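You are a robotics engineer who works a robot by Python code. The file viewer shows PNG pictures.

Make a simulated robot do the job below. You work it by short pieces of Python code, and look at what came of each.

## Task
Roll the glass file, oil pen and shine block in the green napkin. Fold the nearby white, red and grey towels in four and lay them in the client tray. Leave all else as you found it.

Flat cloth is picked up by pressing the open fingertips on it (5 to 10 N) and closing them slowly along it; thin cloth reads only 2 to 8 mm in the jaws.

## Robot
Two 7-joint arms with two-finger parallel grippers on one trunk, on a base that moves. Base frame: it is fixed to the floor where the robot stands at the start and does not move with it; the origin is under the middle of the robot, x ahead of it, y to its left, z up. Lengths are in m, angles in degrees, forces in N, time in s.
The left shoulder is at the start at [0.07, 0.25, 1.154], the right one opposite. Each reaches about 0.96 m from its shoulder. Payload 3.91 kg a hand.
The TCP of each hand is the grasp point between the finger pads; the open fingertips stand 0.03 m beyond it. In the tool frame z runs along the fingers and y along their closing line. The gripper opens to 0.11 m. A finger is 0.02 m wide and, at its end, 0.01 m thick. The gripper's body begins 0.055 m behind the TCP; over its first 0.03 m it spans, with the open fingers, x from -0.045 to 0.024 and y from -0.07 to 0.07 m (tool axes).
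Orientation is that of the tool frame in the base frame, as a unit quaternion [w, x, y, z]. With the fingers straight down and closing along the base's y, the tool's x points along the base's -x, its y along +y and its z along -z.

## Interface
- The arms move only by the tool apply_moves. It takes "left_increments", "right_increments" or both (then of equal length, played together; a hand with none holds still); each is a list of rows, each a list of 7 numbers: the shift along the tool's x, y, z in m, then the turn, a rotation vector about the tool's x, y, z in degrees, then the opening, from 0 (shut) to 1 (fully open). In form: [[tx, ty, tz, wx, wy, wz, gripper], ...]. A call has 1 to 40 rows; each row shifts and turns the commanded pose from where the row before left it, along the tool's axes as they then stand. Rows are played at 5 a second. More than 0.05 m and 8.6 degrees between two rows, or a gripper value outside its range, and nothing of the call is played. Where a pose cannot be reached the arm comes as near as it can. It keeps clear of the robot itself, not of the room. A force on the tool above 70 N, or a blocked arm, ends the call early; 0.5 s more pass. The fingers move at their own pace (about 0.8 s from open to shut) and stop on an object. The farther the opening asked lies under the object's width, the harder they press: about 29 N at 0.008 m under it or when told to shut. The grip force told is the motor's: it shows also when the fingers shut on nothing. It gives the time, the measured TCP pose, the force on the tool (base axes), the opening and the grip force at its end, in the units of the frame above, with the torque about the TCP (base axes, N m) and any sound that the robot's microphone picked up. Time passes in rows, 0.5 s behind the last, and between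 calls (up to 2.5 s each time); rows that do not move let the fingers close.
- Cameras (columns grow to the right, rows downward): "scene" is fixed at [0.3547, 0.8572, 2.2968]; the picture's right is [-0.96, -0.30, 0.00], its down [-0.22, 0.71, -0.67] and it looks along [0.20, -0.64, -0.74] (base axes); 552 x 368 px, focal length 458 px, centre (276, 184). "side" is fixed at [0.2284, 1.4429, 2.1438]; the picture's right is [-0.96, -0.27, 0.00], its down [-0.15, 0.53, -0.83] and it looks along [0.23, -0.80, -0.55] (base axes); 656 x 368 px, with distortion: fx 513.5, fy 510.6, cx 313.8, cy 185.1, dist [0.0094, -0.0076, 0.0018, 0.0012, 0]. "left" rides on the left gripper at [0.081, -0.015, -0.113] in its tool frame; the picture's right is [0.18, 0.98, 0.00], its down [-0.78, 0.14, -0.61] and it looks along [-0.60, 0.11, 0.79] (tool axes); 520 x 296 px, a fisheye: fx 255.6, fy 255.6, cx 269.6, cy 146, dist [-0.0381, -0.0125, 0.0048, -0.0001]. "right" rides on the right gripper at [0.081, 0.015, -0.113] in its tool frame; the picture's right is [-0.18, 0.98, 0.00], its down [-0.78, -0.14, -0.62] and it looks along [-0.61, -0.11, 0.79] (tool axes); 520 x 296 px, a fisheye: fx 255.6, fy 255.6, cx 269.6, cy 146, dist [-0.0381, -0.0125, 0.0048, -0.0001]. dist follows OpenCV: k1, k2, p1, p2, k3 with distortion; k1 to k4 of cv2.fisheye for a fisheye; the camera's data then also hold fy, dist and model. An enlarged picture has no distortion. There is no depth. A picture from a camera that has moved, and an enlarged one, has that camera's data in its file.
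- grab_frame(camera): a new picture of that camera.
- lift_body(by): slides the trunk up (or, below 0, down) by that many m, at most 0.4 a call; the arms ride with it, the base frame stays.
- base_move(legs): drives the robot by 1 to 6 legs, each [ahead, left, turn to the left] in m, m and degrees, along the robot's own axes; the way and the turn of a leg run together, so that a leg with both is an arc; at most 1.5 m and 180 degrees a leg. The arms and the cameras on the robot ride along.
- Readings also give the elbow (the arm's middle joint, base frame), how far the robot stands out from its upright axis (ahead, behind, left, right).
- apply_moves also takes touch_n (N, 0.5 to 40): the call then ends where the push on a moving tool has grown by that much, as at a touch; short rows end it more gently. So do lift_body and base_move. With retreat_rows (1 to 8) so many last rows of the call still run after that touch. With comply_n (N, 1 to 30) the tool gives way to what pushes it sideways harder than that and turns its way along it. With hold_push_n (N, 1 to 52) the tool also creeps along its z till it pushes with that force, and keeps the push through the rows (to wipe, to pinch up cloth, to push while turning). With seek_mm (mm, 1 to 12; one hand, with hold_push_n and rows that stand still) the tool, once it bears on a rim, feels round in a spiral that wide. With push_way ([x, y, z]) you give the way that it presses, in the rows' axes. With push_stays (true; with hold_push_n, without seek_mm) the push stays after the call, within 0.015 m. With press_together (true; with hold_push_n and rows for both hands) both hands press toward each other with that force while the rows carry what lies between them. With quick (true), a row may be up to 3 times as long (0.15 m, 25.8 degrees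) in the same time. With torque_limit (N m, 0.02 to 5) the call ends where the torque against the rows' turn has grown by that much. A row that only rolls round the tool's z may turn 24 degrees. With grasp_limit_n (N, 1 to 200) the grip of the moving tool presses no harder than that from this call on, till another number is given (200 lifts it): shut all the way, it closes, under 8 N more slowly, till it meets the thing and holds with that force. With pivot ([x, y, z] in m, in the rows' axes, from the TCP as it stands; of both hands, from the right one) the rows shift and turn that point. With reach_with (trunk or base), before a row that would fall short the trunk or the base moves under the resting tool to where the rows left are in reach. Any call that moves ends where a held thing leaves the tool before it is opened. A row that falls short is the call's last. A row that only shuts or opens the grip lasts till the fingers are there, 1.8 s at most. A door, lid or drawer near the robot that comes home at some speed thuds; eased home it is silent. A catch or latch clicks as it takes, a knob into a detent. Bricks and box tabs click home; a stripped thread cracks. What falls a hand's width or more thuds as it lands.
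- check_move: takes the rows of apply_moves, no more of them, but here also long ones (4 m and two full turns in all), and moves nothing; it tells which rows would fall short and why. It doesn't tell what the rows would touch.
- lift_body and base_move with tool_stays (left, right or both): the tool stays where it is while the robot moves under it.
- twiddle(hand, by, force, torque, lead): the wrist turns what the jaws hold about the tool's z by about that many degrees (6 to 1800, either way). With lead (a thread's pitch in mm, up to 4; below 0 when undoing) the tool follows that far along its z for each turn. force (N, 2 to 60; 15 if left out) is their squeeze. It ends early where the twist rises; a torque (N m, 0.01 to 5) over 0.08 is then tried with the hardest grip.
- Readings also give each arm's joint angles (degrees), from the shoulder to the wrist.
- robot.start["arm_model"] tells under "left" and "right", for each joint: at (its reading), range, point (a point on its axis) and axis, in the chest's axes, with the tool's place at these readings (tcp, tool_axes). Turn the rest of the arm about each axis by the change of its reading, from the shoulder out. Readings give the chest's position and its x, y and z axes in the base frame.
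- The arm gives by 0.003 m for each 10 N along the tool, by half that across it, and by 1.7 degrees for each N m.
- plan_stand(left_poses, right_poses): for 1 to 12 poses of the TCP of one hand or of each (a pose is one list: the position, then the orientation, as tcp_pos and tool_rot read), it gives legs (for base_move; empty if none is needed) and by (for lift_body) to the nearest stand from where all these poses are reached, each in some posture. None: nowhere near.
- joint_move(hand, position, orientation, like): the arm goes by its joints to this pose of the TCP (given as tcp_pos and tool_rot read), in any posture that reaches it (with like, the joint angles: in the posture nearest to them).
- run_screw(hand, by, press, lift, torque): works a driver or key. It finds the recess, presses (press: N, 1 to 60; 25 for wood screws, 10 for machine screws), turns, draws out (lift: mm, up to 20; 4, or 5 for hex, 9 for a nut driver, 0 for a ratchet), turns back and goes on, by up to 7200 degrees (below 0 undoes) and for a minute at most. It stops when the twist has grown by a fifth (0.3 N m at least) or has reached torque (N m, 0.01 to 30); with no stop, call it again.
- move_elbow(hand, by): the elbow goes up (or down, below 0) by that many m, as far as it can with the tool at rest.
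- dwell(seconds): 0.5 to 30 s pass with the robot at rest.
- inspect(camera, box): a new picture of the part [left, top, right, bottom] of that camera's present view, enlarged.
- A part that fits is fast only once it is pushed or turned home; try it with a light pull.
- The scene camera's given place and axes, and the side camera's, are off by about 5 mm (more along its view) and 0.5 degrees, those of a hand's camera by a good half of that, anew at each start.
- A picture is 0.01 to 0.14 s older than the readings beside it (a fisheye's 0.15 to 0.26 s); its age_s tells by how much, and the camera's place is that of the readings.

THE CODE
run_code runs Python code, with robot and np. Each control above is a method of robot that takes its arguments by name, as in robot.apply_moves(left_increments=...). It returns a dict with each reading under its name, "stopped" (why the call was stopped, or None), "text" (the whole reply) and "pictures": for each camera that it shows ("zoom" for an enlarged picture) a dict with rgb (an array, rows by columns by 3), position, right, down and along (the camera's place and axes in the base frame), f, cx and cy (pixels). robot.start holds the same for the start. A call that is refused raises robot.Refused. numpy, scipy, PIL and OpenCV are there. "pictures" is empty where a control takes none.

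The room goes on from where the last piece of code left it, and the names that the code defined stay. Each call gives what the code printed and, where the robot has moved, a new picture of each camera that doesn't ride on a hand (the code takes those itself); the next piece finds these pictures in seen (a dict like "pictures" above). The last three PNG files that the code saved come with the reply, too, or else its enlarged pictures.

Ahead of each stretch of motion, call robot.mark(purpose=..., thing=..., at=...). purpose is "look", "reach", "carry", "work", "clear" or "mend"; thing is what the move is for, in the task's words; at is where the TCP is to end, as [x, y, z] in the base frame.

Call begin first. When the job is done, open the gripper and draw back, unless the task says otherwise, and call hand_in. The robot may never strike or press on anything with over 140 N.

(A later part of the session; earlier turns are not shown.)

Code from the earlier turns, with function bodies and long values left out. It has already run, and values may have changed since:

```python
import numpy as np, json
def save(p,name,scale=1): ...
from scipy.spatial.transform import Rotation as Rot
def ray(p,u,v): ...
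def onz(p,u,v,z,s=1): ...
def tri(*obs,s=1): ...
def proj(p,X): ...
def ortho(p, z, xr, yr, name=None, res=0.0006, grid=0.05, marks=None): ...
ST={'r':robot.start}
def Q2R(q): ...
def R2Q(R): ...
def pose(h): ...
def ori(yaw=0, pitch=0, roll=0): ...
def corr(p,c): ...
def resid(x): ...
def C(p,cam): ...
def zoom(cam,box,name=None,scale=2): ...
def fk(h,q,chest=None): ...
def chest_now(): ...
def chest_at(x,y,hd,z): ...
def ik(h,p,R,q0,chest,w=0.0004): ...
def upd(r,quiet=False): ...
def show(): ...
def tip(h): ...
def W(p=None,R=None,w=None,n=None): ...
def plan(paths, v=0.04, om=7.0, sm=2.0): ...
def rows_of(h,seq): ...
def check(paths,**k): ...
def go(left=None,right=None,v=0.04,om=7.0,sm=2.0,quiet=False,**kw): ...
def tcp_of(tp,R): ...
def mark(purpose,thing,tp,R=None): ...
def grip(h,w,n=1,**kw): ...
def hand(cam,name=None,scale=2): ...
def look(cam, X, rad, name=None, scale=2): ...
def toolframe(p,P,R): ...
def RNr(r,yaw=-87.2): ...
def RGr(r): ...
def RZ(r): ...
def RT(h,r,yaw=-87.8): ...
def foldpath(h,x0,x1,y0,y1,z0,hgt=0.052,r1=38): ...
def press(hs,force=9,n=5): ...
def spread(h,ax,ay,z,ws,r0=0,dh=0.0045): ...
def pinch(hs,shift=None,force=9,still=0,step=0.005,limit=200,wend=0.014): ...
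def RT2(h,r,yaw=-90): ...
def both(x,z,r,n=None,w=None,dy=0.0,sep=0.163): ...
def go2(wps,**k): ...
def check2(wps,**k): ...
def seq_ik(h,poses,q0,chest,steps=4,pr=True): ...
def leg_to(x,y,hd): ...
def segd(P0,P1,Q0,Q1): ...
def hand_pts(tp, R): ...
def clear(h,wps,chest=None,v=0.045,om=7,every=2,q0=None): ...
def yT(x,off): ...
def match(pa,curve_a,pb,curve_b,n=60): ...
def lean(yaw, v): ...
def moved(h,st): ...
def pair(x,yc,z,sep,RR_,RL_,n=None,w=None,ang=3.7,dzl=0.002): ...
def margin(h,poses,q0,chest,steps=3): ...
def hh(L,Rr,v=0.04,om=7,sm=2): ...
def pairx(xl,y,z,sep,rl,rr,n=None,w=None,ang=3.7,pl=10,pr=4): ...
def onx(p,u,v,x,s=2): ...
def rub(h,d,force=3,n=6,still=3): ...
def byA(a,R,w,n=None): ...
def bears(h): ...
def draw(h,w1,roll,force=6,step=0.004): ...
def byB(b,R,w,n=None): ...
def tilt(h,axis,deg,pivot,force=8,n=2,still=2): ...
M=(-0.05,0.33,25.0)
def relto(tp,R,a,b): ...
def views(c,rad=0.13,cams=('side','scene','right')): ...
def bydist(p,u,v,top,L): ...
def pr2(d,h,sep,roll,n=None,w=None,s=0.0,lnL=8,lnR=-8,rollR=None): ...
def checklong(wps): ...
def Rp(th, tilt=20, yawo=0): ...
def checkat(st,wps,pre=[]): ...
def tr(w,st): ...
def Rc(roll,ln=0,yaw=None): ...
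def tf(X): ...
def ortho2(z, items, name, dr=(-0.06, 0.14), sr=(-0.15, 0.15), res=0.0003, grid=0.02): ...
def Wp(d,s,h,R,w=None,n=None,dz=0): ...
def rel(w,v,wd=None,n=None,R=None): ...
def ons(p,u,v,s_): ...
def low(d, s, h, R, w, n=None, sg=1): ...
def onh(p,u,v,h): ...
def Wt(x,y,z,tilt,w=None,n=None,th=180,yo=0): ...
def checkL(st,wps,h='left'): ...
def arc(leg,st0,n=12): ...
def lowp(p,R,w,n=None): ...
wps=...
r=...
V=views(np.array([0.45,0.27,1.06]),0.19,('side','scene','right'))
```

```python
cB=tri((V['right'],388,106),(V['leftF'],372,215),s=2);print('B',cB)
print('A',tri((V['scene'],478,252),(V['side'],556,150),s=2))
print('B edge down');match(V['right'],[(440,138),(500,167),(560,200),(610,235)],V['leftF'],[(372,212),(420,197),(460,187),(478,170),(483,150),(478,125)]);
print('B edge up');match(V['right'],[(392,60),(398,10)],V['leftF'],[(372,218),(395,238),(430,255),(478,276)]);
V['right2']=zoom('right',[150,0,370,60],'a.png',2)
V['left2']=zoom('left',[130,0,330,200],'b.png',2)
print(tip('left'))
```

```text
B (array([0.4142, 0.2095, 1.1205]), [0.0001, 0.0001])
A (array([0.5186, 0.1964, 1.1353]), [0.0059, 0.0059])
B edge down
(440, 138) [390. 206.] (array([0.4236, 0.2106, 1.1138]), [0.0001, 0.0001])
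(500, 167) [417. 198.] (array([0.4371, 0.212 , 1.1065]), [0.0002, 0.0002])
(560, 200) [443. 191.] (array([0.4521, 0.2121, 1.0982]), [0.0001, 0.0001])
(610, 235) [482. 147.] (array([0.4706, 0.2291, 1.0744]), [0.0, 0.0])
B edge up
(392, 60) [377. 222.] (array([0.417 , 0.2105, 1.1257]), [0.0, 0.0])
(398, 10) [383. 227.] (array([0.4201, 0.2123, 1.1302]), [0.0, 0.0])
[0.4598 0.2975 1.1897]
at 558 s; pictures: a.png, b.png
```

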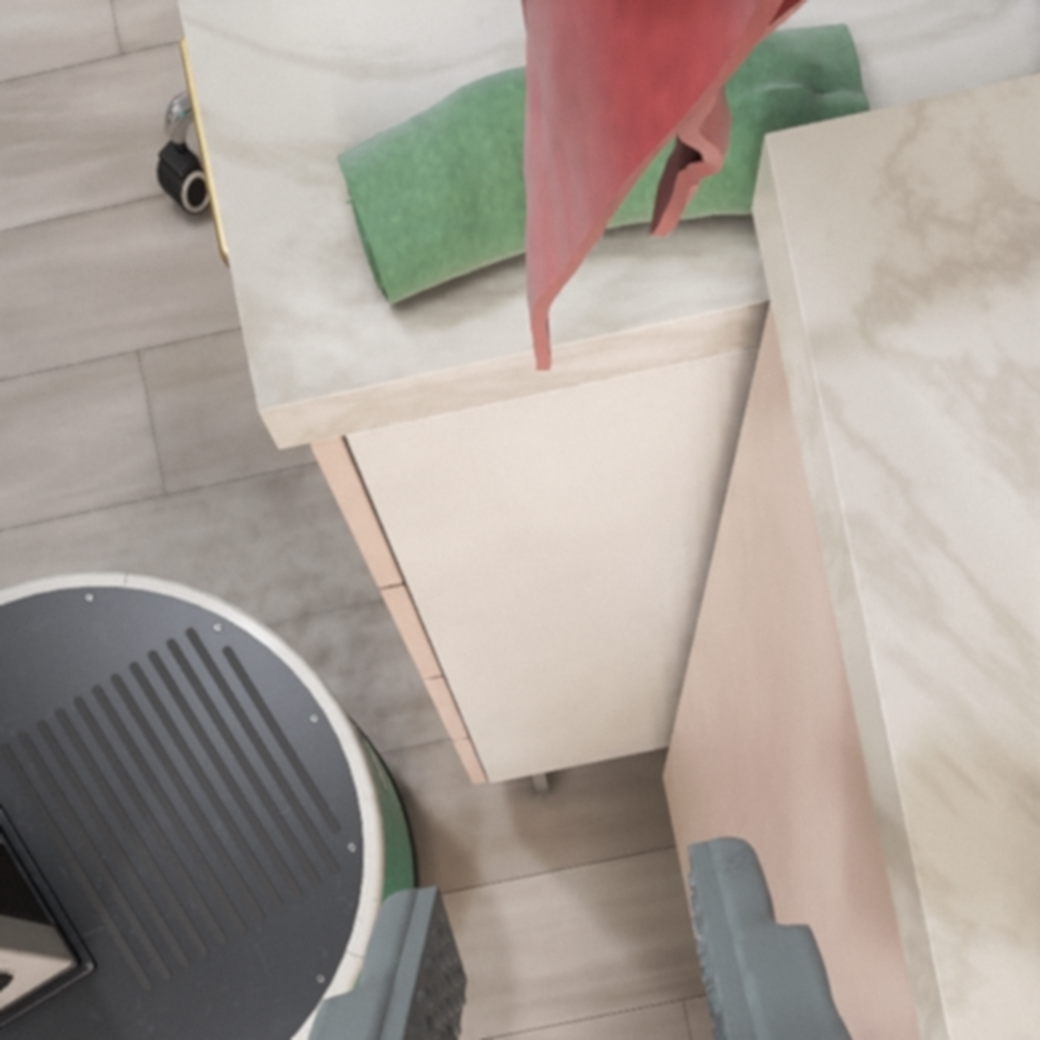

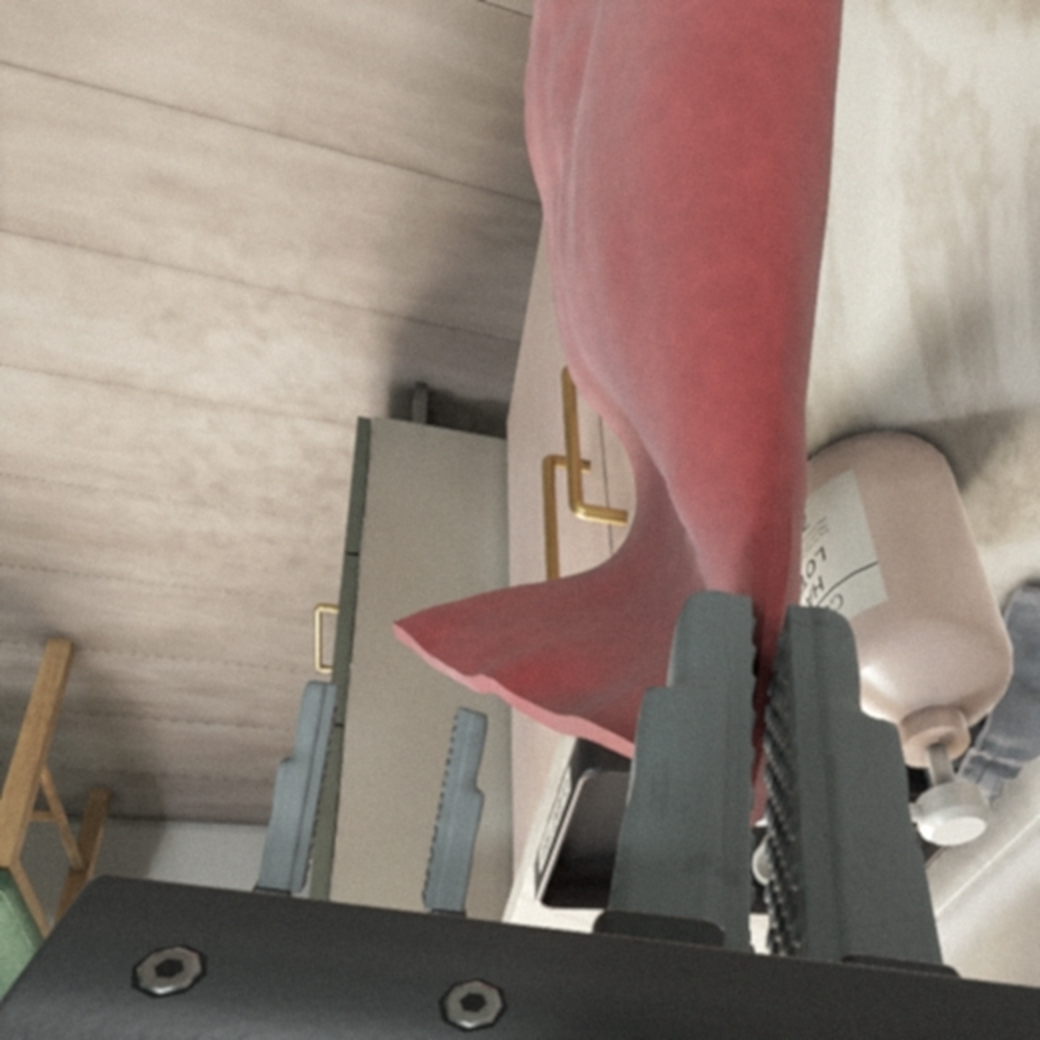

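```python
def frame(z,x):
    z=np.array(z,float);z/=np.linalg.norm(z);x=np.array(x,float);x-=z*(x@z);x/=np.linalg.norm(x);return Rot.from_matrix(np.c_[x,np.cross(z,x),z])
al=80;Rz=Rot.from_euler('z',al,degrees=True);tl=tip('left');pL,RL=pose('left')
B0=cB[0];B1=np.array([0.47,0.215,1.135]);tl1=B1-Rz.apply(B0-tl)
Rg=Rz*frame((0.86,0.06,-0.51),(0.51,0.24,0.83));print(tl1,Rg.as_matrix().round(2))
G=W(B1+Rg.apply([0.011,0,0.02]),Rg,0.036)
Lw=[W(tl1,Rz*RL)];Rw=[rel(G,[0,0,-0.06])]
check({'left':Lw,'right':Rw},om=6);hh(Lw+[W()],Rw+[G]);clear('right',Rw+[G]);clear('left',Lw)
```

```text
[0.3912 0.2752 1.2042] [[-0.15  0.98  0.09]
 [ 0.52  0.    0.86]
 [ 0.84  0.18 -0.51]]
16 rows: every row is in reach
hand-hand clearance (np.float64(0.021), 14)
end q [ 138.  100. -122.  133.  -59.   52.  -41.] joint margin 11.0
   nozzle (np.float64(0.084), 'hand', 2, array([ 0.198, -0.253,  1.081]))
   lotion (np.float64(0.165), 'hand', 6, array([ 0.257, -0.248,  1.14 ]))
   shelf (np.float64(0.188), 'hand', 6, array([ 0.257, -0.248,  1.14 ]))
   plant (np.float64(0.405), 'fore', 6, array([ 0.257, -0.248,  1.14 ]))
   roll (np.float64(0.401), 'hand', 6, array([ 0.257, -0.248,  1.14 ]))
   counter (np.float64(0.203), 'hand', 0, array([ 0.161, -0.254,  1.063]))
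   chest (np.float64(0.343), 'hand', 6, array([ 0.257, -0.248,  1.14 ]))
   rim (np.float64(0.24), 'hand', 0, array([ 0.161, -0.254,  1.063]))
end q [ 114.  -18.  -74.   88.   93. -108.   84.] joint margin 5.0
   nozzle (np.float64(0.249), 'hand', 0, array([0.293, 0.684, 1.267]))
   lotion (np.float64(0.291), 'hand', 0, array([0.293, 0.684, 1.267]))
   shelf (np.float64(0.228), 'hand', 0, array([0.293, 0.684, 1.267]))
   plant (np.float64(0.682), 'hand', 13, array([0.282, 0.594, 1.347]))
   roll (np.float64(0.419), 'hand', 0, array([0.293, 0.684, 1.267]))
   counter (np.float64(0.312), 'hand', 0, array([0.293, 0.684, 1.267]))
   chest (np.float64(0.34), 'hand', 0, array([0.293, 0.684, 1.267]))
   rim (np.float64(0.507), 'hand', 0, array([0.293, 0.684, 1.267]))
at 558 s; pictures: scene, side
```

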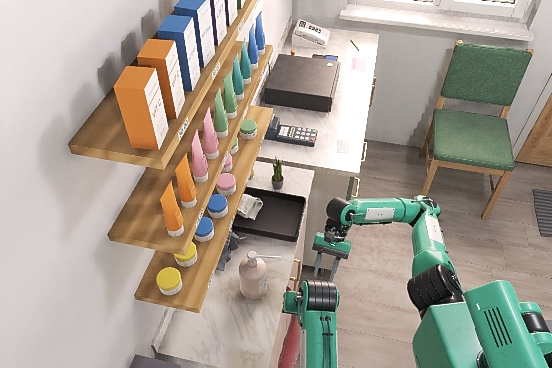

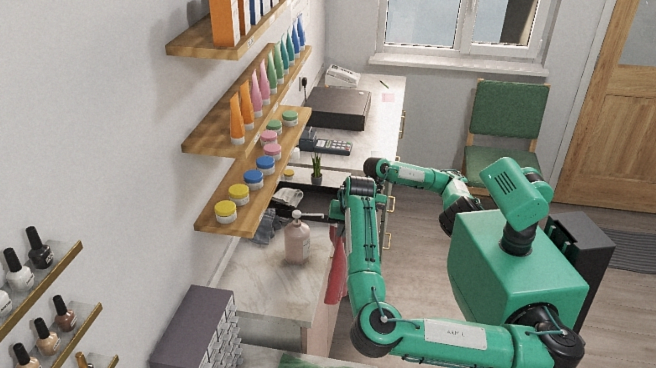

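```python
B1=np.array([0.47,0.225,1.115]);tl1=B1-Rz.apply(B0-tl)
G=W(B1+Rg.apply([0.011,0,0.02]),Rg,0.036)
Lw=[W(tl1,ori(0,20,2))];Rw=[rel(G,[0,0,-0.065])]
hh(Lw+[W()],Rw+[G]);seq_ik('left',[(w['p'],w['R']) for w in Lw],ST['r']['left_joint angles'],chest_now()) if 0 else None
mark('reach','red towel',Rw[0]['p'],Rg)
r=go(left=Lw,right=Rw,om=6)
V=views(B1,0.09,('side','scene','right'))
```

```text
hand-hand clearance (np.float64(0.04), 14)
t 561.6 stopped None base [-0.0487, 0.3255, 24.5] chest z 1.1889
left tip [0.391  0.2856 1.1838] z [ 0.34  0.03 -0.94] y [-0.01  1.    0.03] F [0.4, 0.3, -0.6] w 0.0042 gf 7.2 q [114.2, -10.3, -77.1, 97.1, 94.3, -95.0, 85.1] elb [0.2718, 0.6473, 1.353]
right tip [0.4633 0.1922 1.1477] z [ 0.09  0.86 -0.51] y [ 0.99 -0.    0.17] F [0.3, 0.0, 0.0] w 0.0403 gf 0.0 q [140.7, 108.0, -117.2, 131.9, -56.2, 63.5, -42.9] elb [0.222, -0.2482, 1.101]
  > left joints allow a turn about the tool's z of: [250.0, -90.0]
  > right joints allow a turn about the tool's z of: [220.0, -130.0]
at 564 s; pictures: scene, side, a.png, b.png, c.png
```

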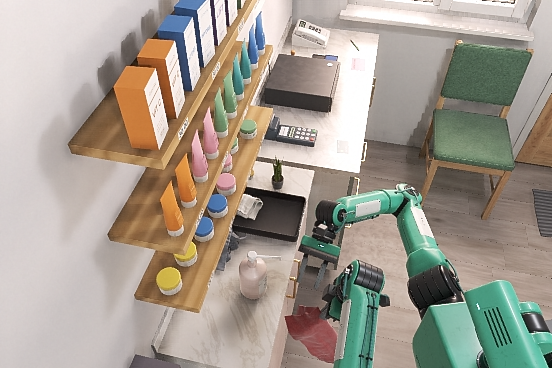

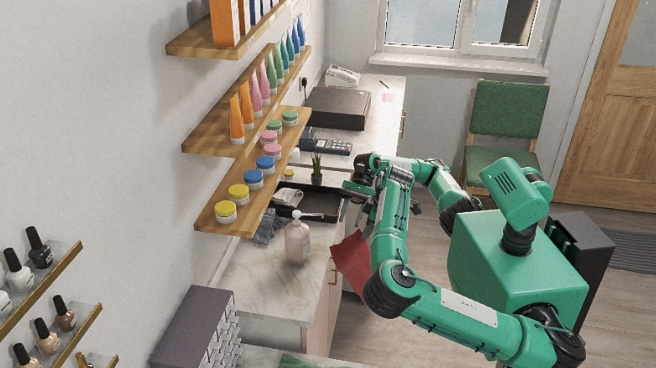

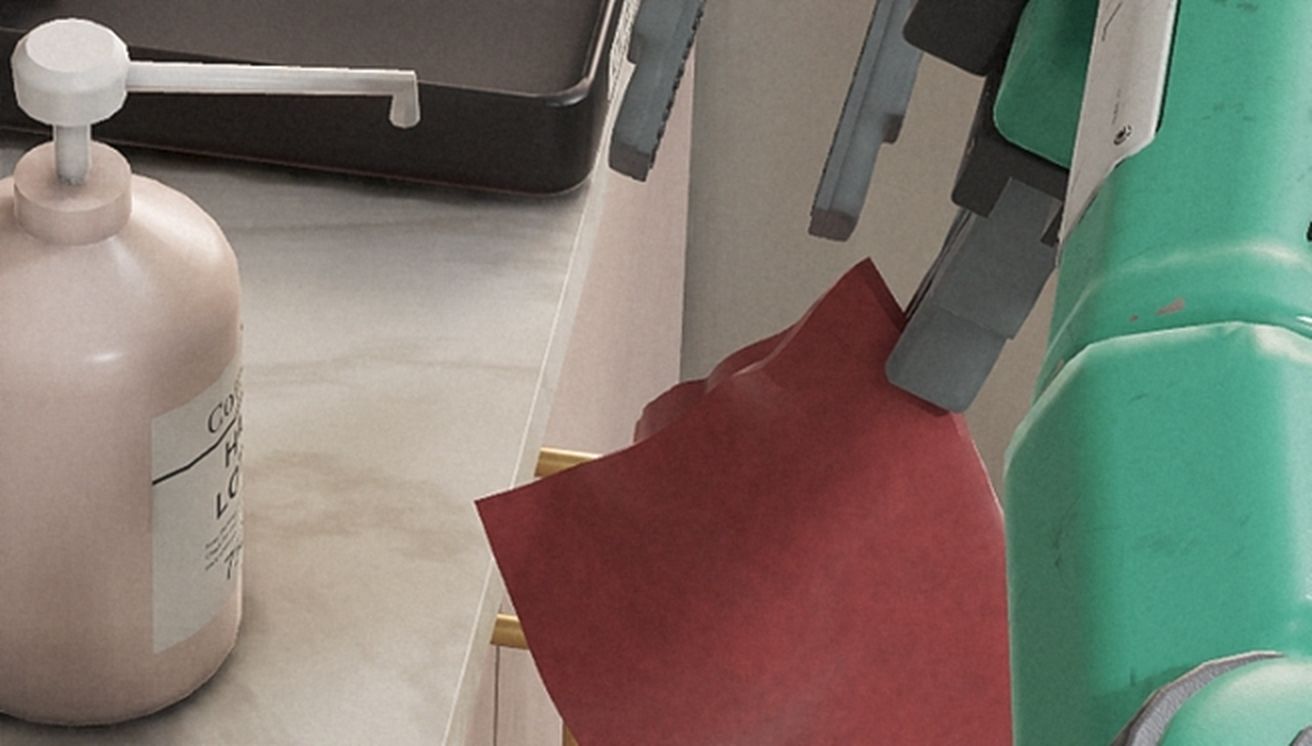

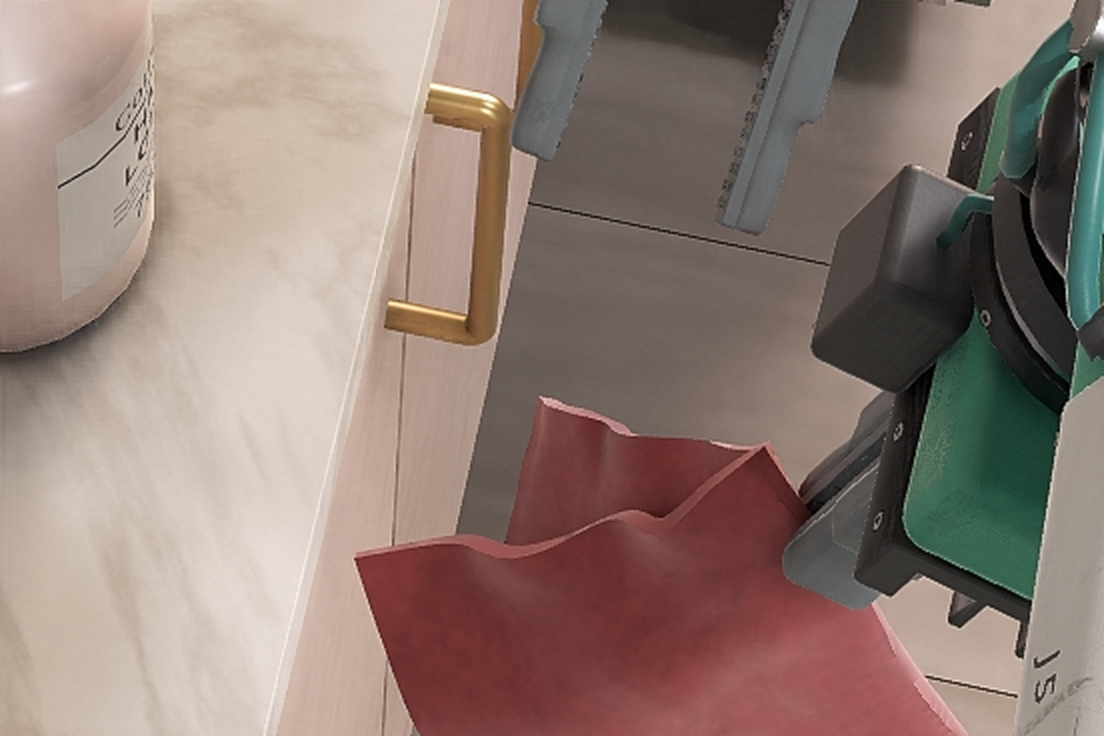

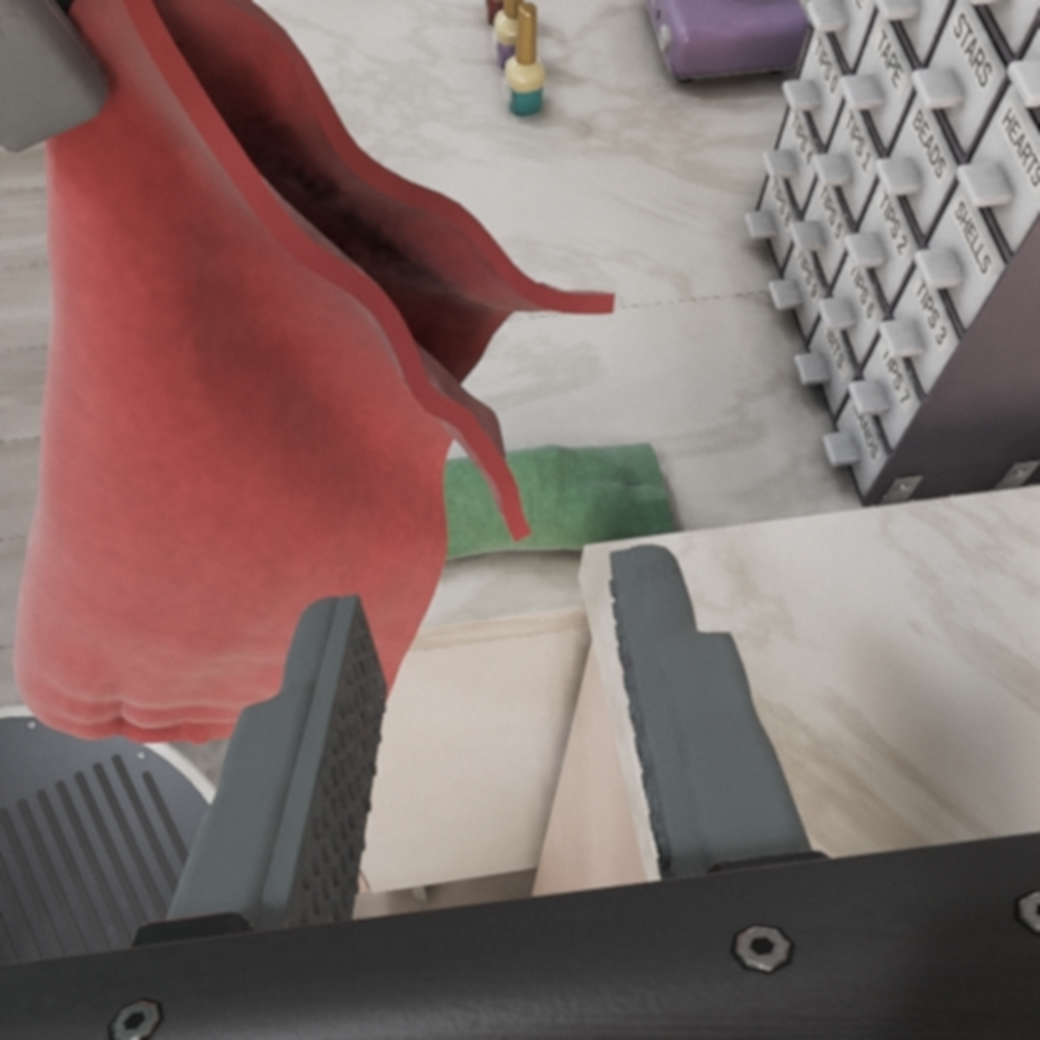

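```python
cB=tri((V['scene'],541,399),(V['right'],521,537),s=2);print('B',cB)
cA=tri((V['scene'],356,556),(V['right'],613,303),(V['side'],475,501),s=2);print('A',cA)
print('up');up=match(V['scene'],[(570,408),(600,418),(625,430),(680,439),(730,446)],V['right'],[(521,537),(500,478),(465,425),(425,395),(385,310),(300,245),(230,160),(160,50)])
print('down');dn=match(V['scene'],[(533,435),(524,470),(515,510)],V['right'],[(521,537),(508,480),(500,430),(485,408),(455,380)])
pR,RR=pose('right');print('in tool',RR.inv().apply(cB[0]-tip('right')),[RR.inv().apply(u-cB[0]).round(4) for u in up[:3]+dn])
print('finger',tri((V['scene'],720,224),(V['side'],810,233),s=2),tip('right')+RR.apply([0,-0.02,0]))
```

```text
B (array([0.4727, 0.2304, 1.1117]), [0.0003, 0.0003])
A (array([0.5013, 0.2864, 1.1204]), [0.0014, 0.0018, 0.0006])
up
(570, 408) [483. 452.] (array([0.4645, 0.2398, 1.1292]), [0.0002, 0.0002])
(600, 418) [440. 406.] (array([0.4564, 0.2447, 1.1376]), [0.0002, 0.0002])
(625, 430) [393. 327.] (array([0.4488, 0.2528, 1.1506]), [0.0, 0.0])
(680, 439) [309. 252.] (array([0.4353, 0.2581, 1.1636]), [0.0001, 0.0001])
(730, 446) [216. 138.] (array([0.4231, 0.2652, 1.18  ]), [0.0001, 0.0001])
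down
(533, 435) [521. 537.] (array([0.4733, 0.2357, 1.1036]), [0.0, 0.0])
(524, 470) [518. 522.] (array([0.4734, 0.2427, 1.0991]), [0.0, 0.0])
(515, 510) [512. 496.] (array([0.473 , 0.252 , 1.0966]), [0.0, 0.0])
in tool [-0.0121  0.0029  0.0518] [array([ 0.0209, -0.0051, -0.0015]), array([ 0.0317, -0.0116, -0.0024]), array([ 0.0479, -0.0169, -0.0027]), array([-0.0042, -0.0009,  0.0087]), array([-0.0043, -0.0015,  0.017 ]), array([-0.0016, -0.0023,  0.0262])]
finger (array([0.4419, 0.1887, 1.1394]), [0.0004, 0.0004]) [0.4436 0.1923 1.1442]
at 564 s; pictures: none, as the robot has not moved
```

```python
Rg=RR*Rot.from_euler('z',-15,degrees=True)*Rot.from_euler('y',2,degrees=True)
G=W(cB[0]+Rg.apply([0.011,-0.0005,0.0205]),Rg,0.028)
wps=[rel(G,[0,0,-0.03],0.032),G]
hh([W(),W()],wps)
mark('reach','red towel',G['p'],Rg)
r=go(right=wps,v=0.025,sm=1,quiet=True)
r=grip('right',0)
V=views(G['p'],0.05,('side','scene','right'))
```

```text
hand-hand clearance (np.float64(0.044), 4)
t 566.3 stopped None base [-0.0487, 0.3255, 24.5] chest z 1.1894
left tip [0.391  0.2855 1.1837] z [ 0.34  0.03 -0.94] y [-0.01  1.    0.03] F [0.8, 0.2, -0.1] w 0.0042 gf 7.1 q [114.2, -10.3, -77.1, 97.1, 94.2, -95.0, 85.1] elb [0.2719, 0.6469, 1.3529]
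right tip [0.4693 0.2534 1.1099] z [ 0.07  0.87 -0.48] y [0.91 0.14 0.39] F [0.2, 0.0, 0.2] w 0.0029 gf 28.6 q [132.3, 99.4, -123.1, 134.0, -58.3, 45.8, -60.5] elb [0.2561, -0.246, 1.149]
  > right joints allow a turn about the tool's z of: [230.0, -110.0]
at 567 s; pictures: scene, side, a.png, b.png, c.png
```

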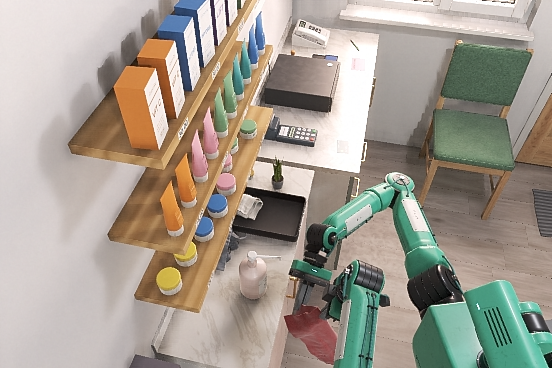

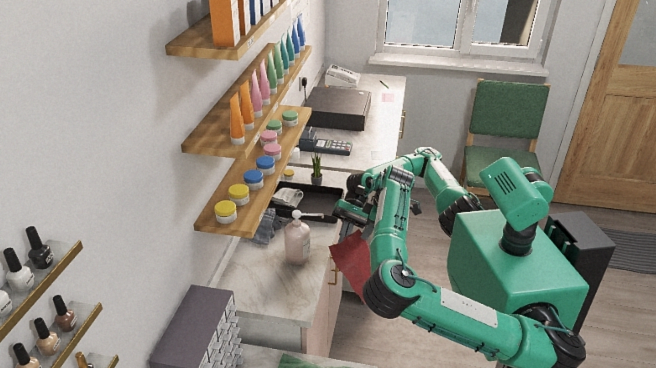

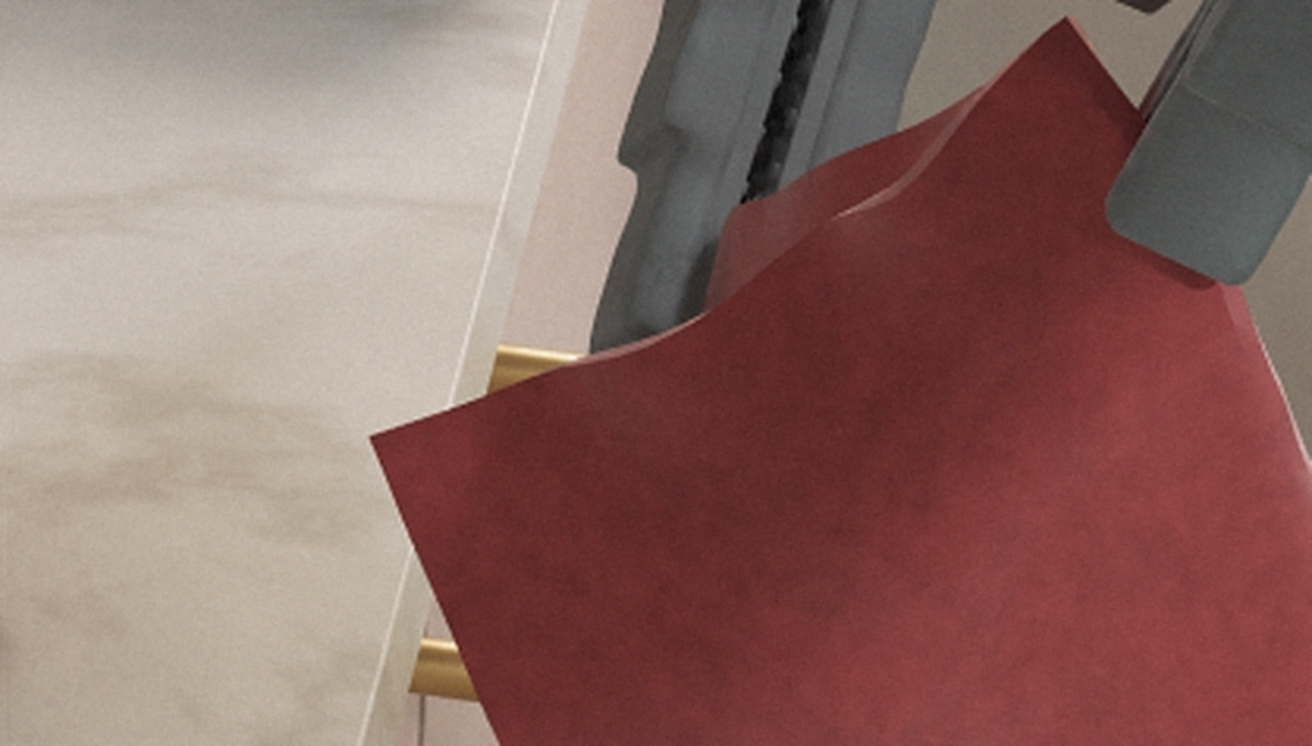

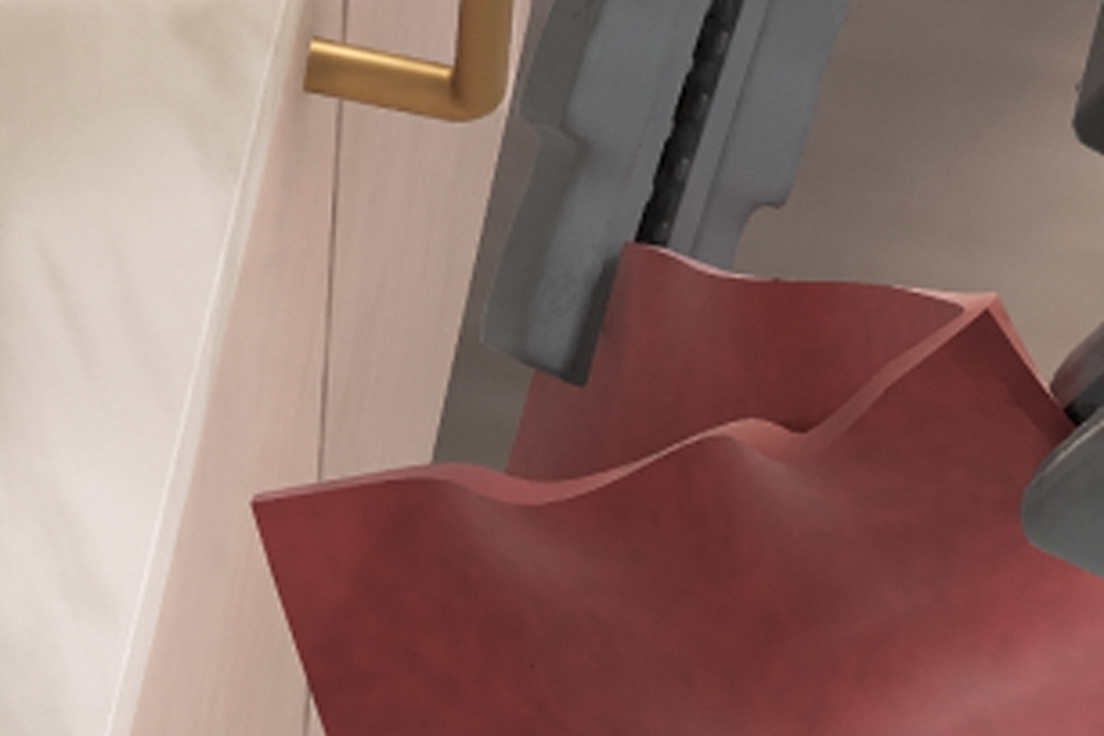

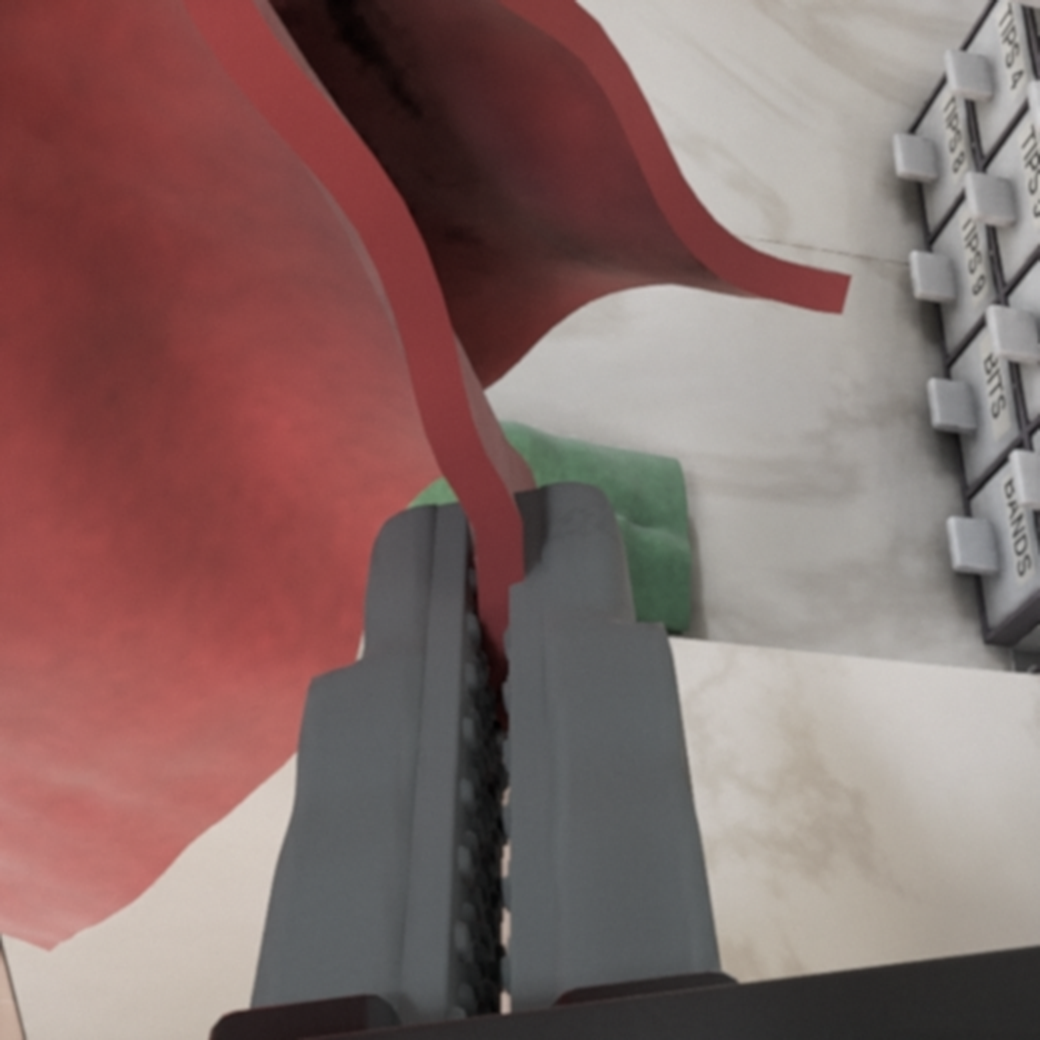

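```python
tl=tip('left');pL,RL=pose('left')
Lw=[W(tl,RL,0.022,1),W(tl+[-0.012,0.02,0.03],RL,0.03),W((0.385,0.40,1.20),ori(-30,32,0),0.04),W((0.42,0.47,1.09),ori(-65,55,0)),W((0.44,0.44,1.02),ori(-84,68,0))]
Rw=[W(),W(),W((0.47,0.235,1.16),ori(-65,-25,-5)),W((0.46,0.25,1.20),ori(-22,8,0)),W((0.455,0.265,1.21),ori(15,25,0))]
check({'left':Lw,'right':Rw});hh(Lw,Rw);clear('right',Rw);clear('left',Lw)
```

```text
24 rows: every row is in reach
hand-hand clearance (np.float64(0.044), 0)
end q [ 144.   60. -107.  132.  -75.   91. -102.] joint margin 11.0
   nozzle (np.float64(0.086), 'hand', 0, array([ 0.264, -0.247,  1.153]))
   lotion (np.float64(0.157), 'hand', 0, array([ 0.264, -0.247,  1.153]))
   shelf (np.float64(0.15), 'hand', 6, array([ 0.363, -0.18 ,  1.281]))
   plant (np.float64(0.38), 'upper', 4, array([ 0.334, -0.211,  1.234]))
   roll (np.float64(0.374), 'hand', 0, array([ 0.264, -0.247,  1.153]))
   counter (np.float64(0.233), 'hand', 0, array([ 0.264, -0.247,  1.153]))
   chest (np.float64(0.327), 'hand', 0, array([ 0.264, -0.247,  1.153]))
   rim (np.float64(0.288), 'fore', 0, array([ 0.264, -0.247,  1.153]))
end q [ 57.  26. -60. 102. 112. -59. -51.] joint margin 13.0
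   nozzle (np.float64(0.271), 'hand', 0, array([0.274, 0.645, 1.353]))
   lotion (np.float64(0.325), 'hand', 0, array([0.274, 0.645, 1.353]))
   shelf (np.float64(0.266), 'hand', 17, array([0.133, 0.855, 0.998]))
   plant (np.float64(0.702), 'hand', 0, array([0.274, 0.645, 1.353]))
   roll (np.float64(0.189), 'hand', 17, array([0.133, 0.855, 0.998]))
   counter (np.float64(0.169), 'hand', 17, array([0.133, 0.855, 0.998]))
   chest (np.float64(0.216), 'hand', 17, array([0.133, 0.855, 0.998]))
   rim (np.float64(0.512), 'hand', 0, array([0.274, 0.645, 1.353]))
at 567 s; pictures: scene, side
```

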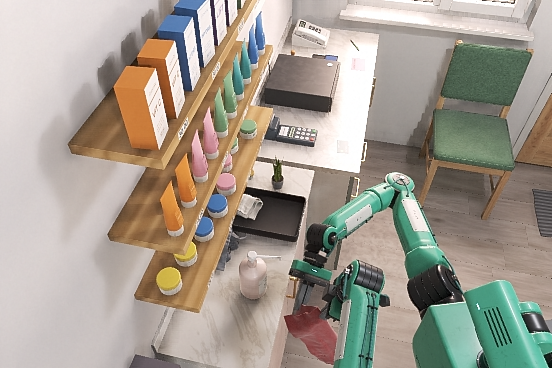

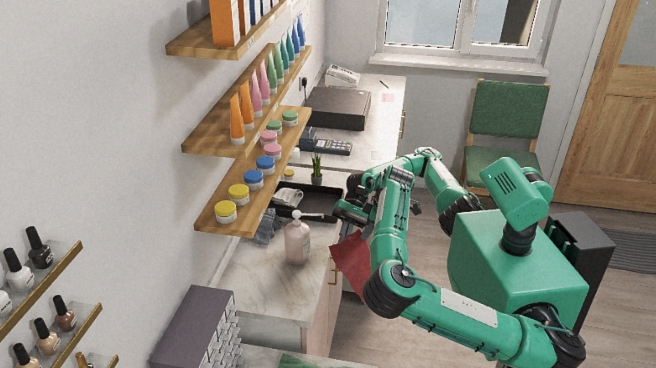

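```python
tR=tip('right');pR,RR=pose('right')
Lw=[W(tl+[0,0,0.012],RL,0.022,1),W(tl+[-0.014,0.025,0.055],RL,0.03),W((0.385,0.40,1.21),ori(-30,32,0),0.04),W((0.42,0.47,1.10),ori(-65,55,0)),W((0.44,0.45,1.03),ori(-84,68,0))]
Rw=[W(tR+[0,0,0.012]),W(tR+[-0.005,-0.008,0.035]),W((0.46,0.235,1.19),ori(-65,-25,-5)),W((0.455,0.25,1.21),ori(-22,8,0)),W((0.455,0.265,1.21),ori(15,25,0))]
hh(Lw,Rw)
mark('reach','red towel',Lw[-1]['p'],Lw[-1]['R'])
r=go(left=Lw,right=Rw)
V=views(np.array([0.44,0.28,1.04]),0.19,('side','scene'));V['left']=hand('left','c.png',2)
```

```text
hand-hand clearance (np.float64(0.044), 0)
t 572.7 stopped None base [-0.0487, 0.3255, 24.5] chest z 1.189
left tip [0.4389 0.4502 1.0304] z [ 0.11 -0.92 -0.37] y [0.99 0.11 0.  ] F [0.8, 0.6, 0.4] w 0.04 gf 0.1 q [57.8, 26.9, -59.5, 103.2, 112.4, -59.1, -49.9] elb [0.1291, 0.8642, 1.0041]
right tip [0.4545 0.2655 1.2101] z [ 0.41  0.11 -0.91] y [-0.26  0.97 -0.  ] F [0.4, 0.1, -0.1] w 0.0029 gf 29.0 q [141.8, 60.5, -103.7, 132.6, -75.0, 92.6, -101.1] elb [0.3821, -0.1238, 1.3551]
  > left joints allow a turn about the tool's z of: [120.0, -250.0]
  > right joints allow a turn about the tool's z of: [280.0, -70.0]
at 575 s; pictures: scene, side, a.png, b.png, c.png
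```

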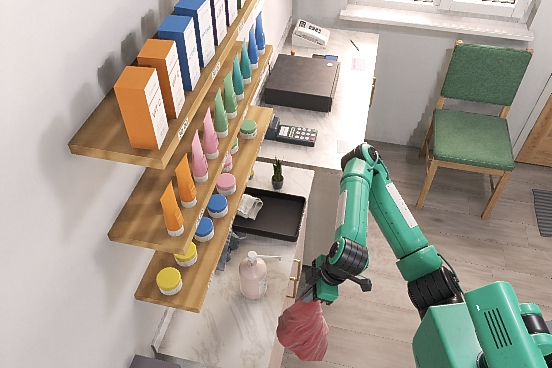

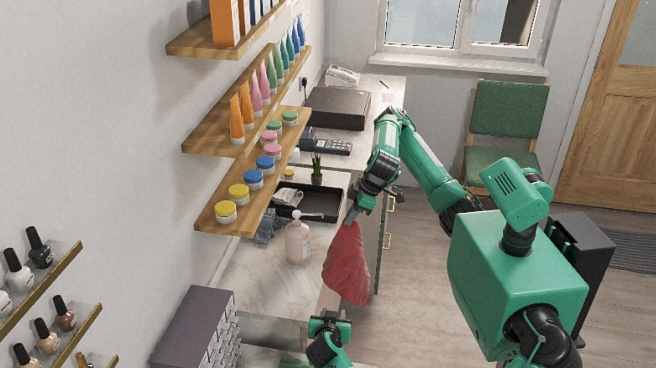

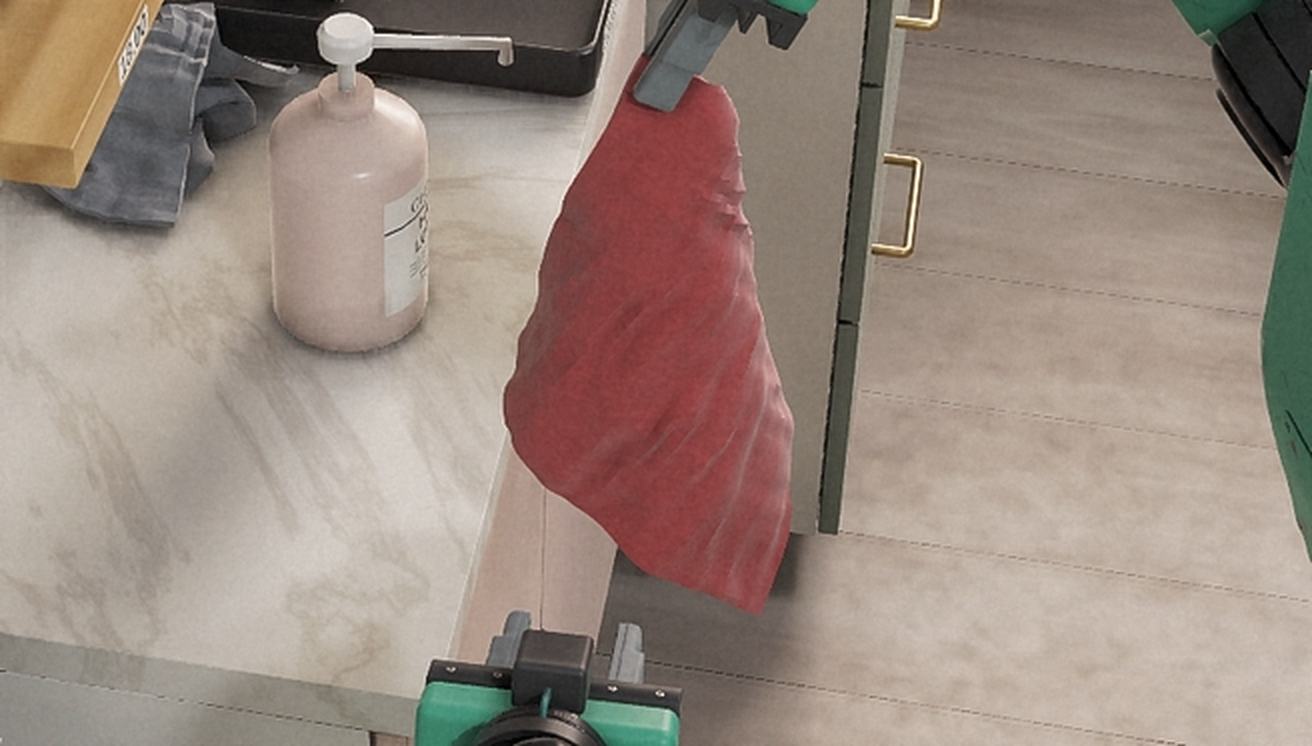

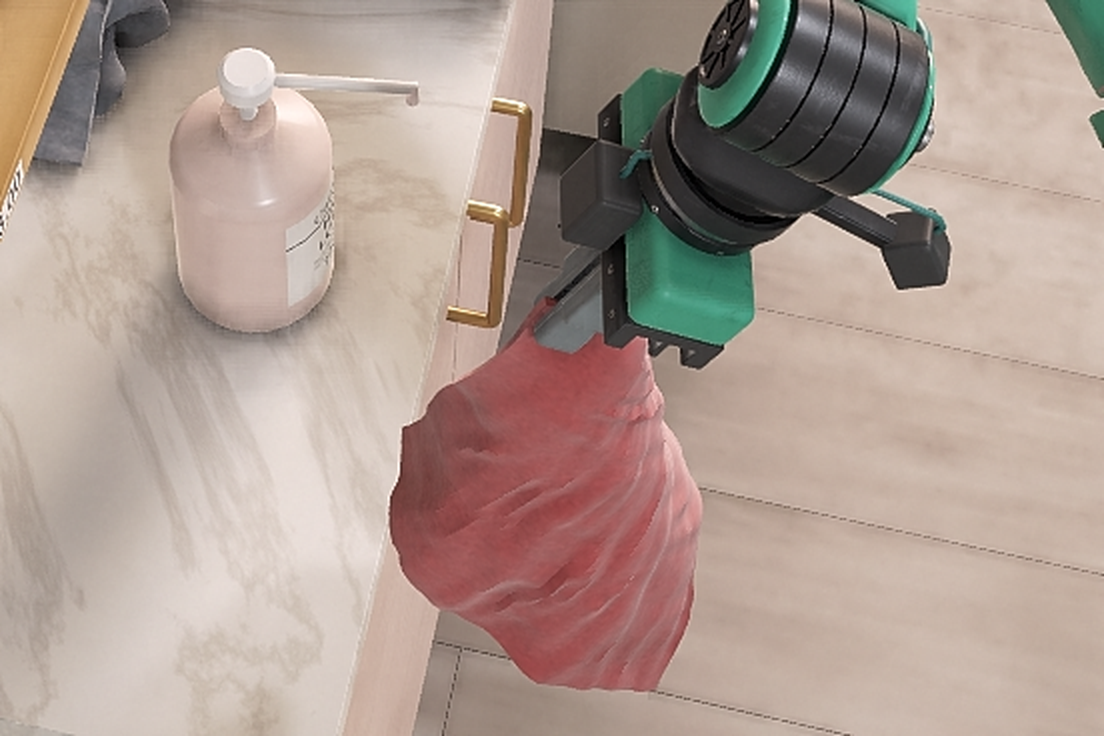

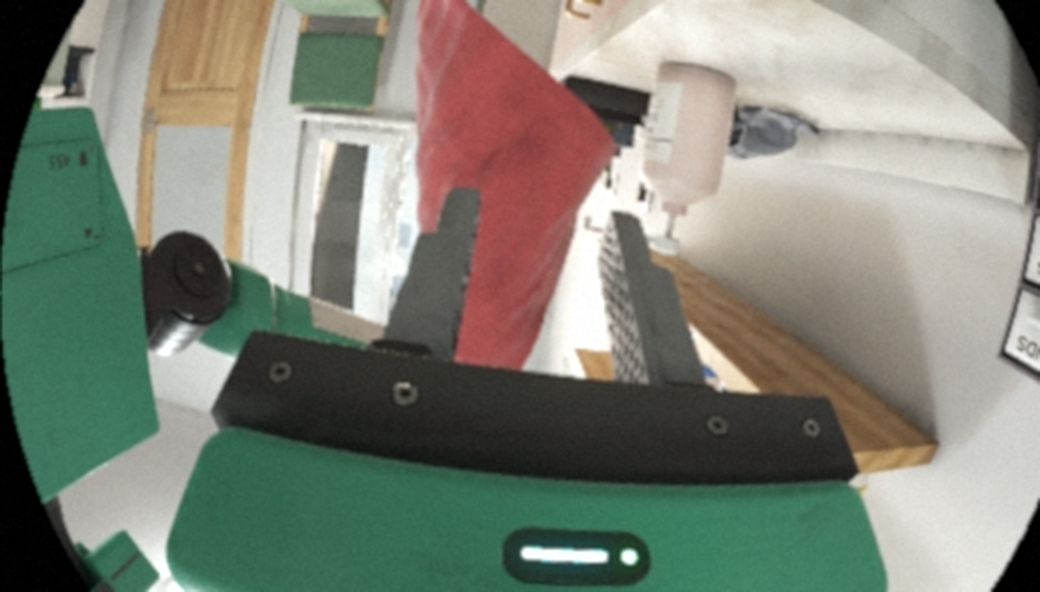

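```python
V['right']=hand('right','a.png',2)
V['right2']=zoom('right',[120,0,400,200],'b.png',2)
V['left2']=zoom('left',[160,0,360,150],'c.png',2)
```

```text
at 577 s; pictures: a.png, b.png, c.png
```

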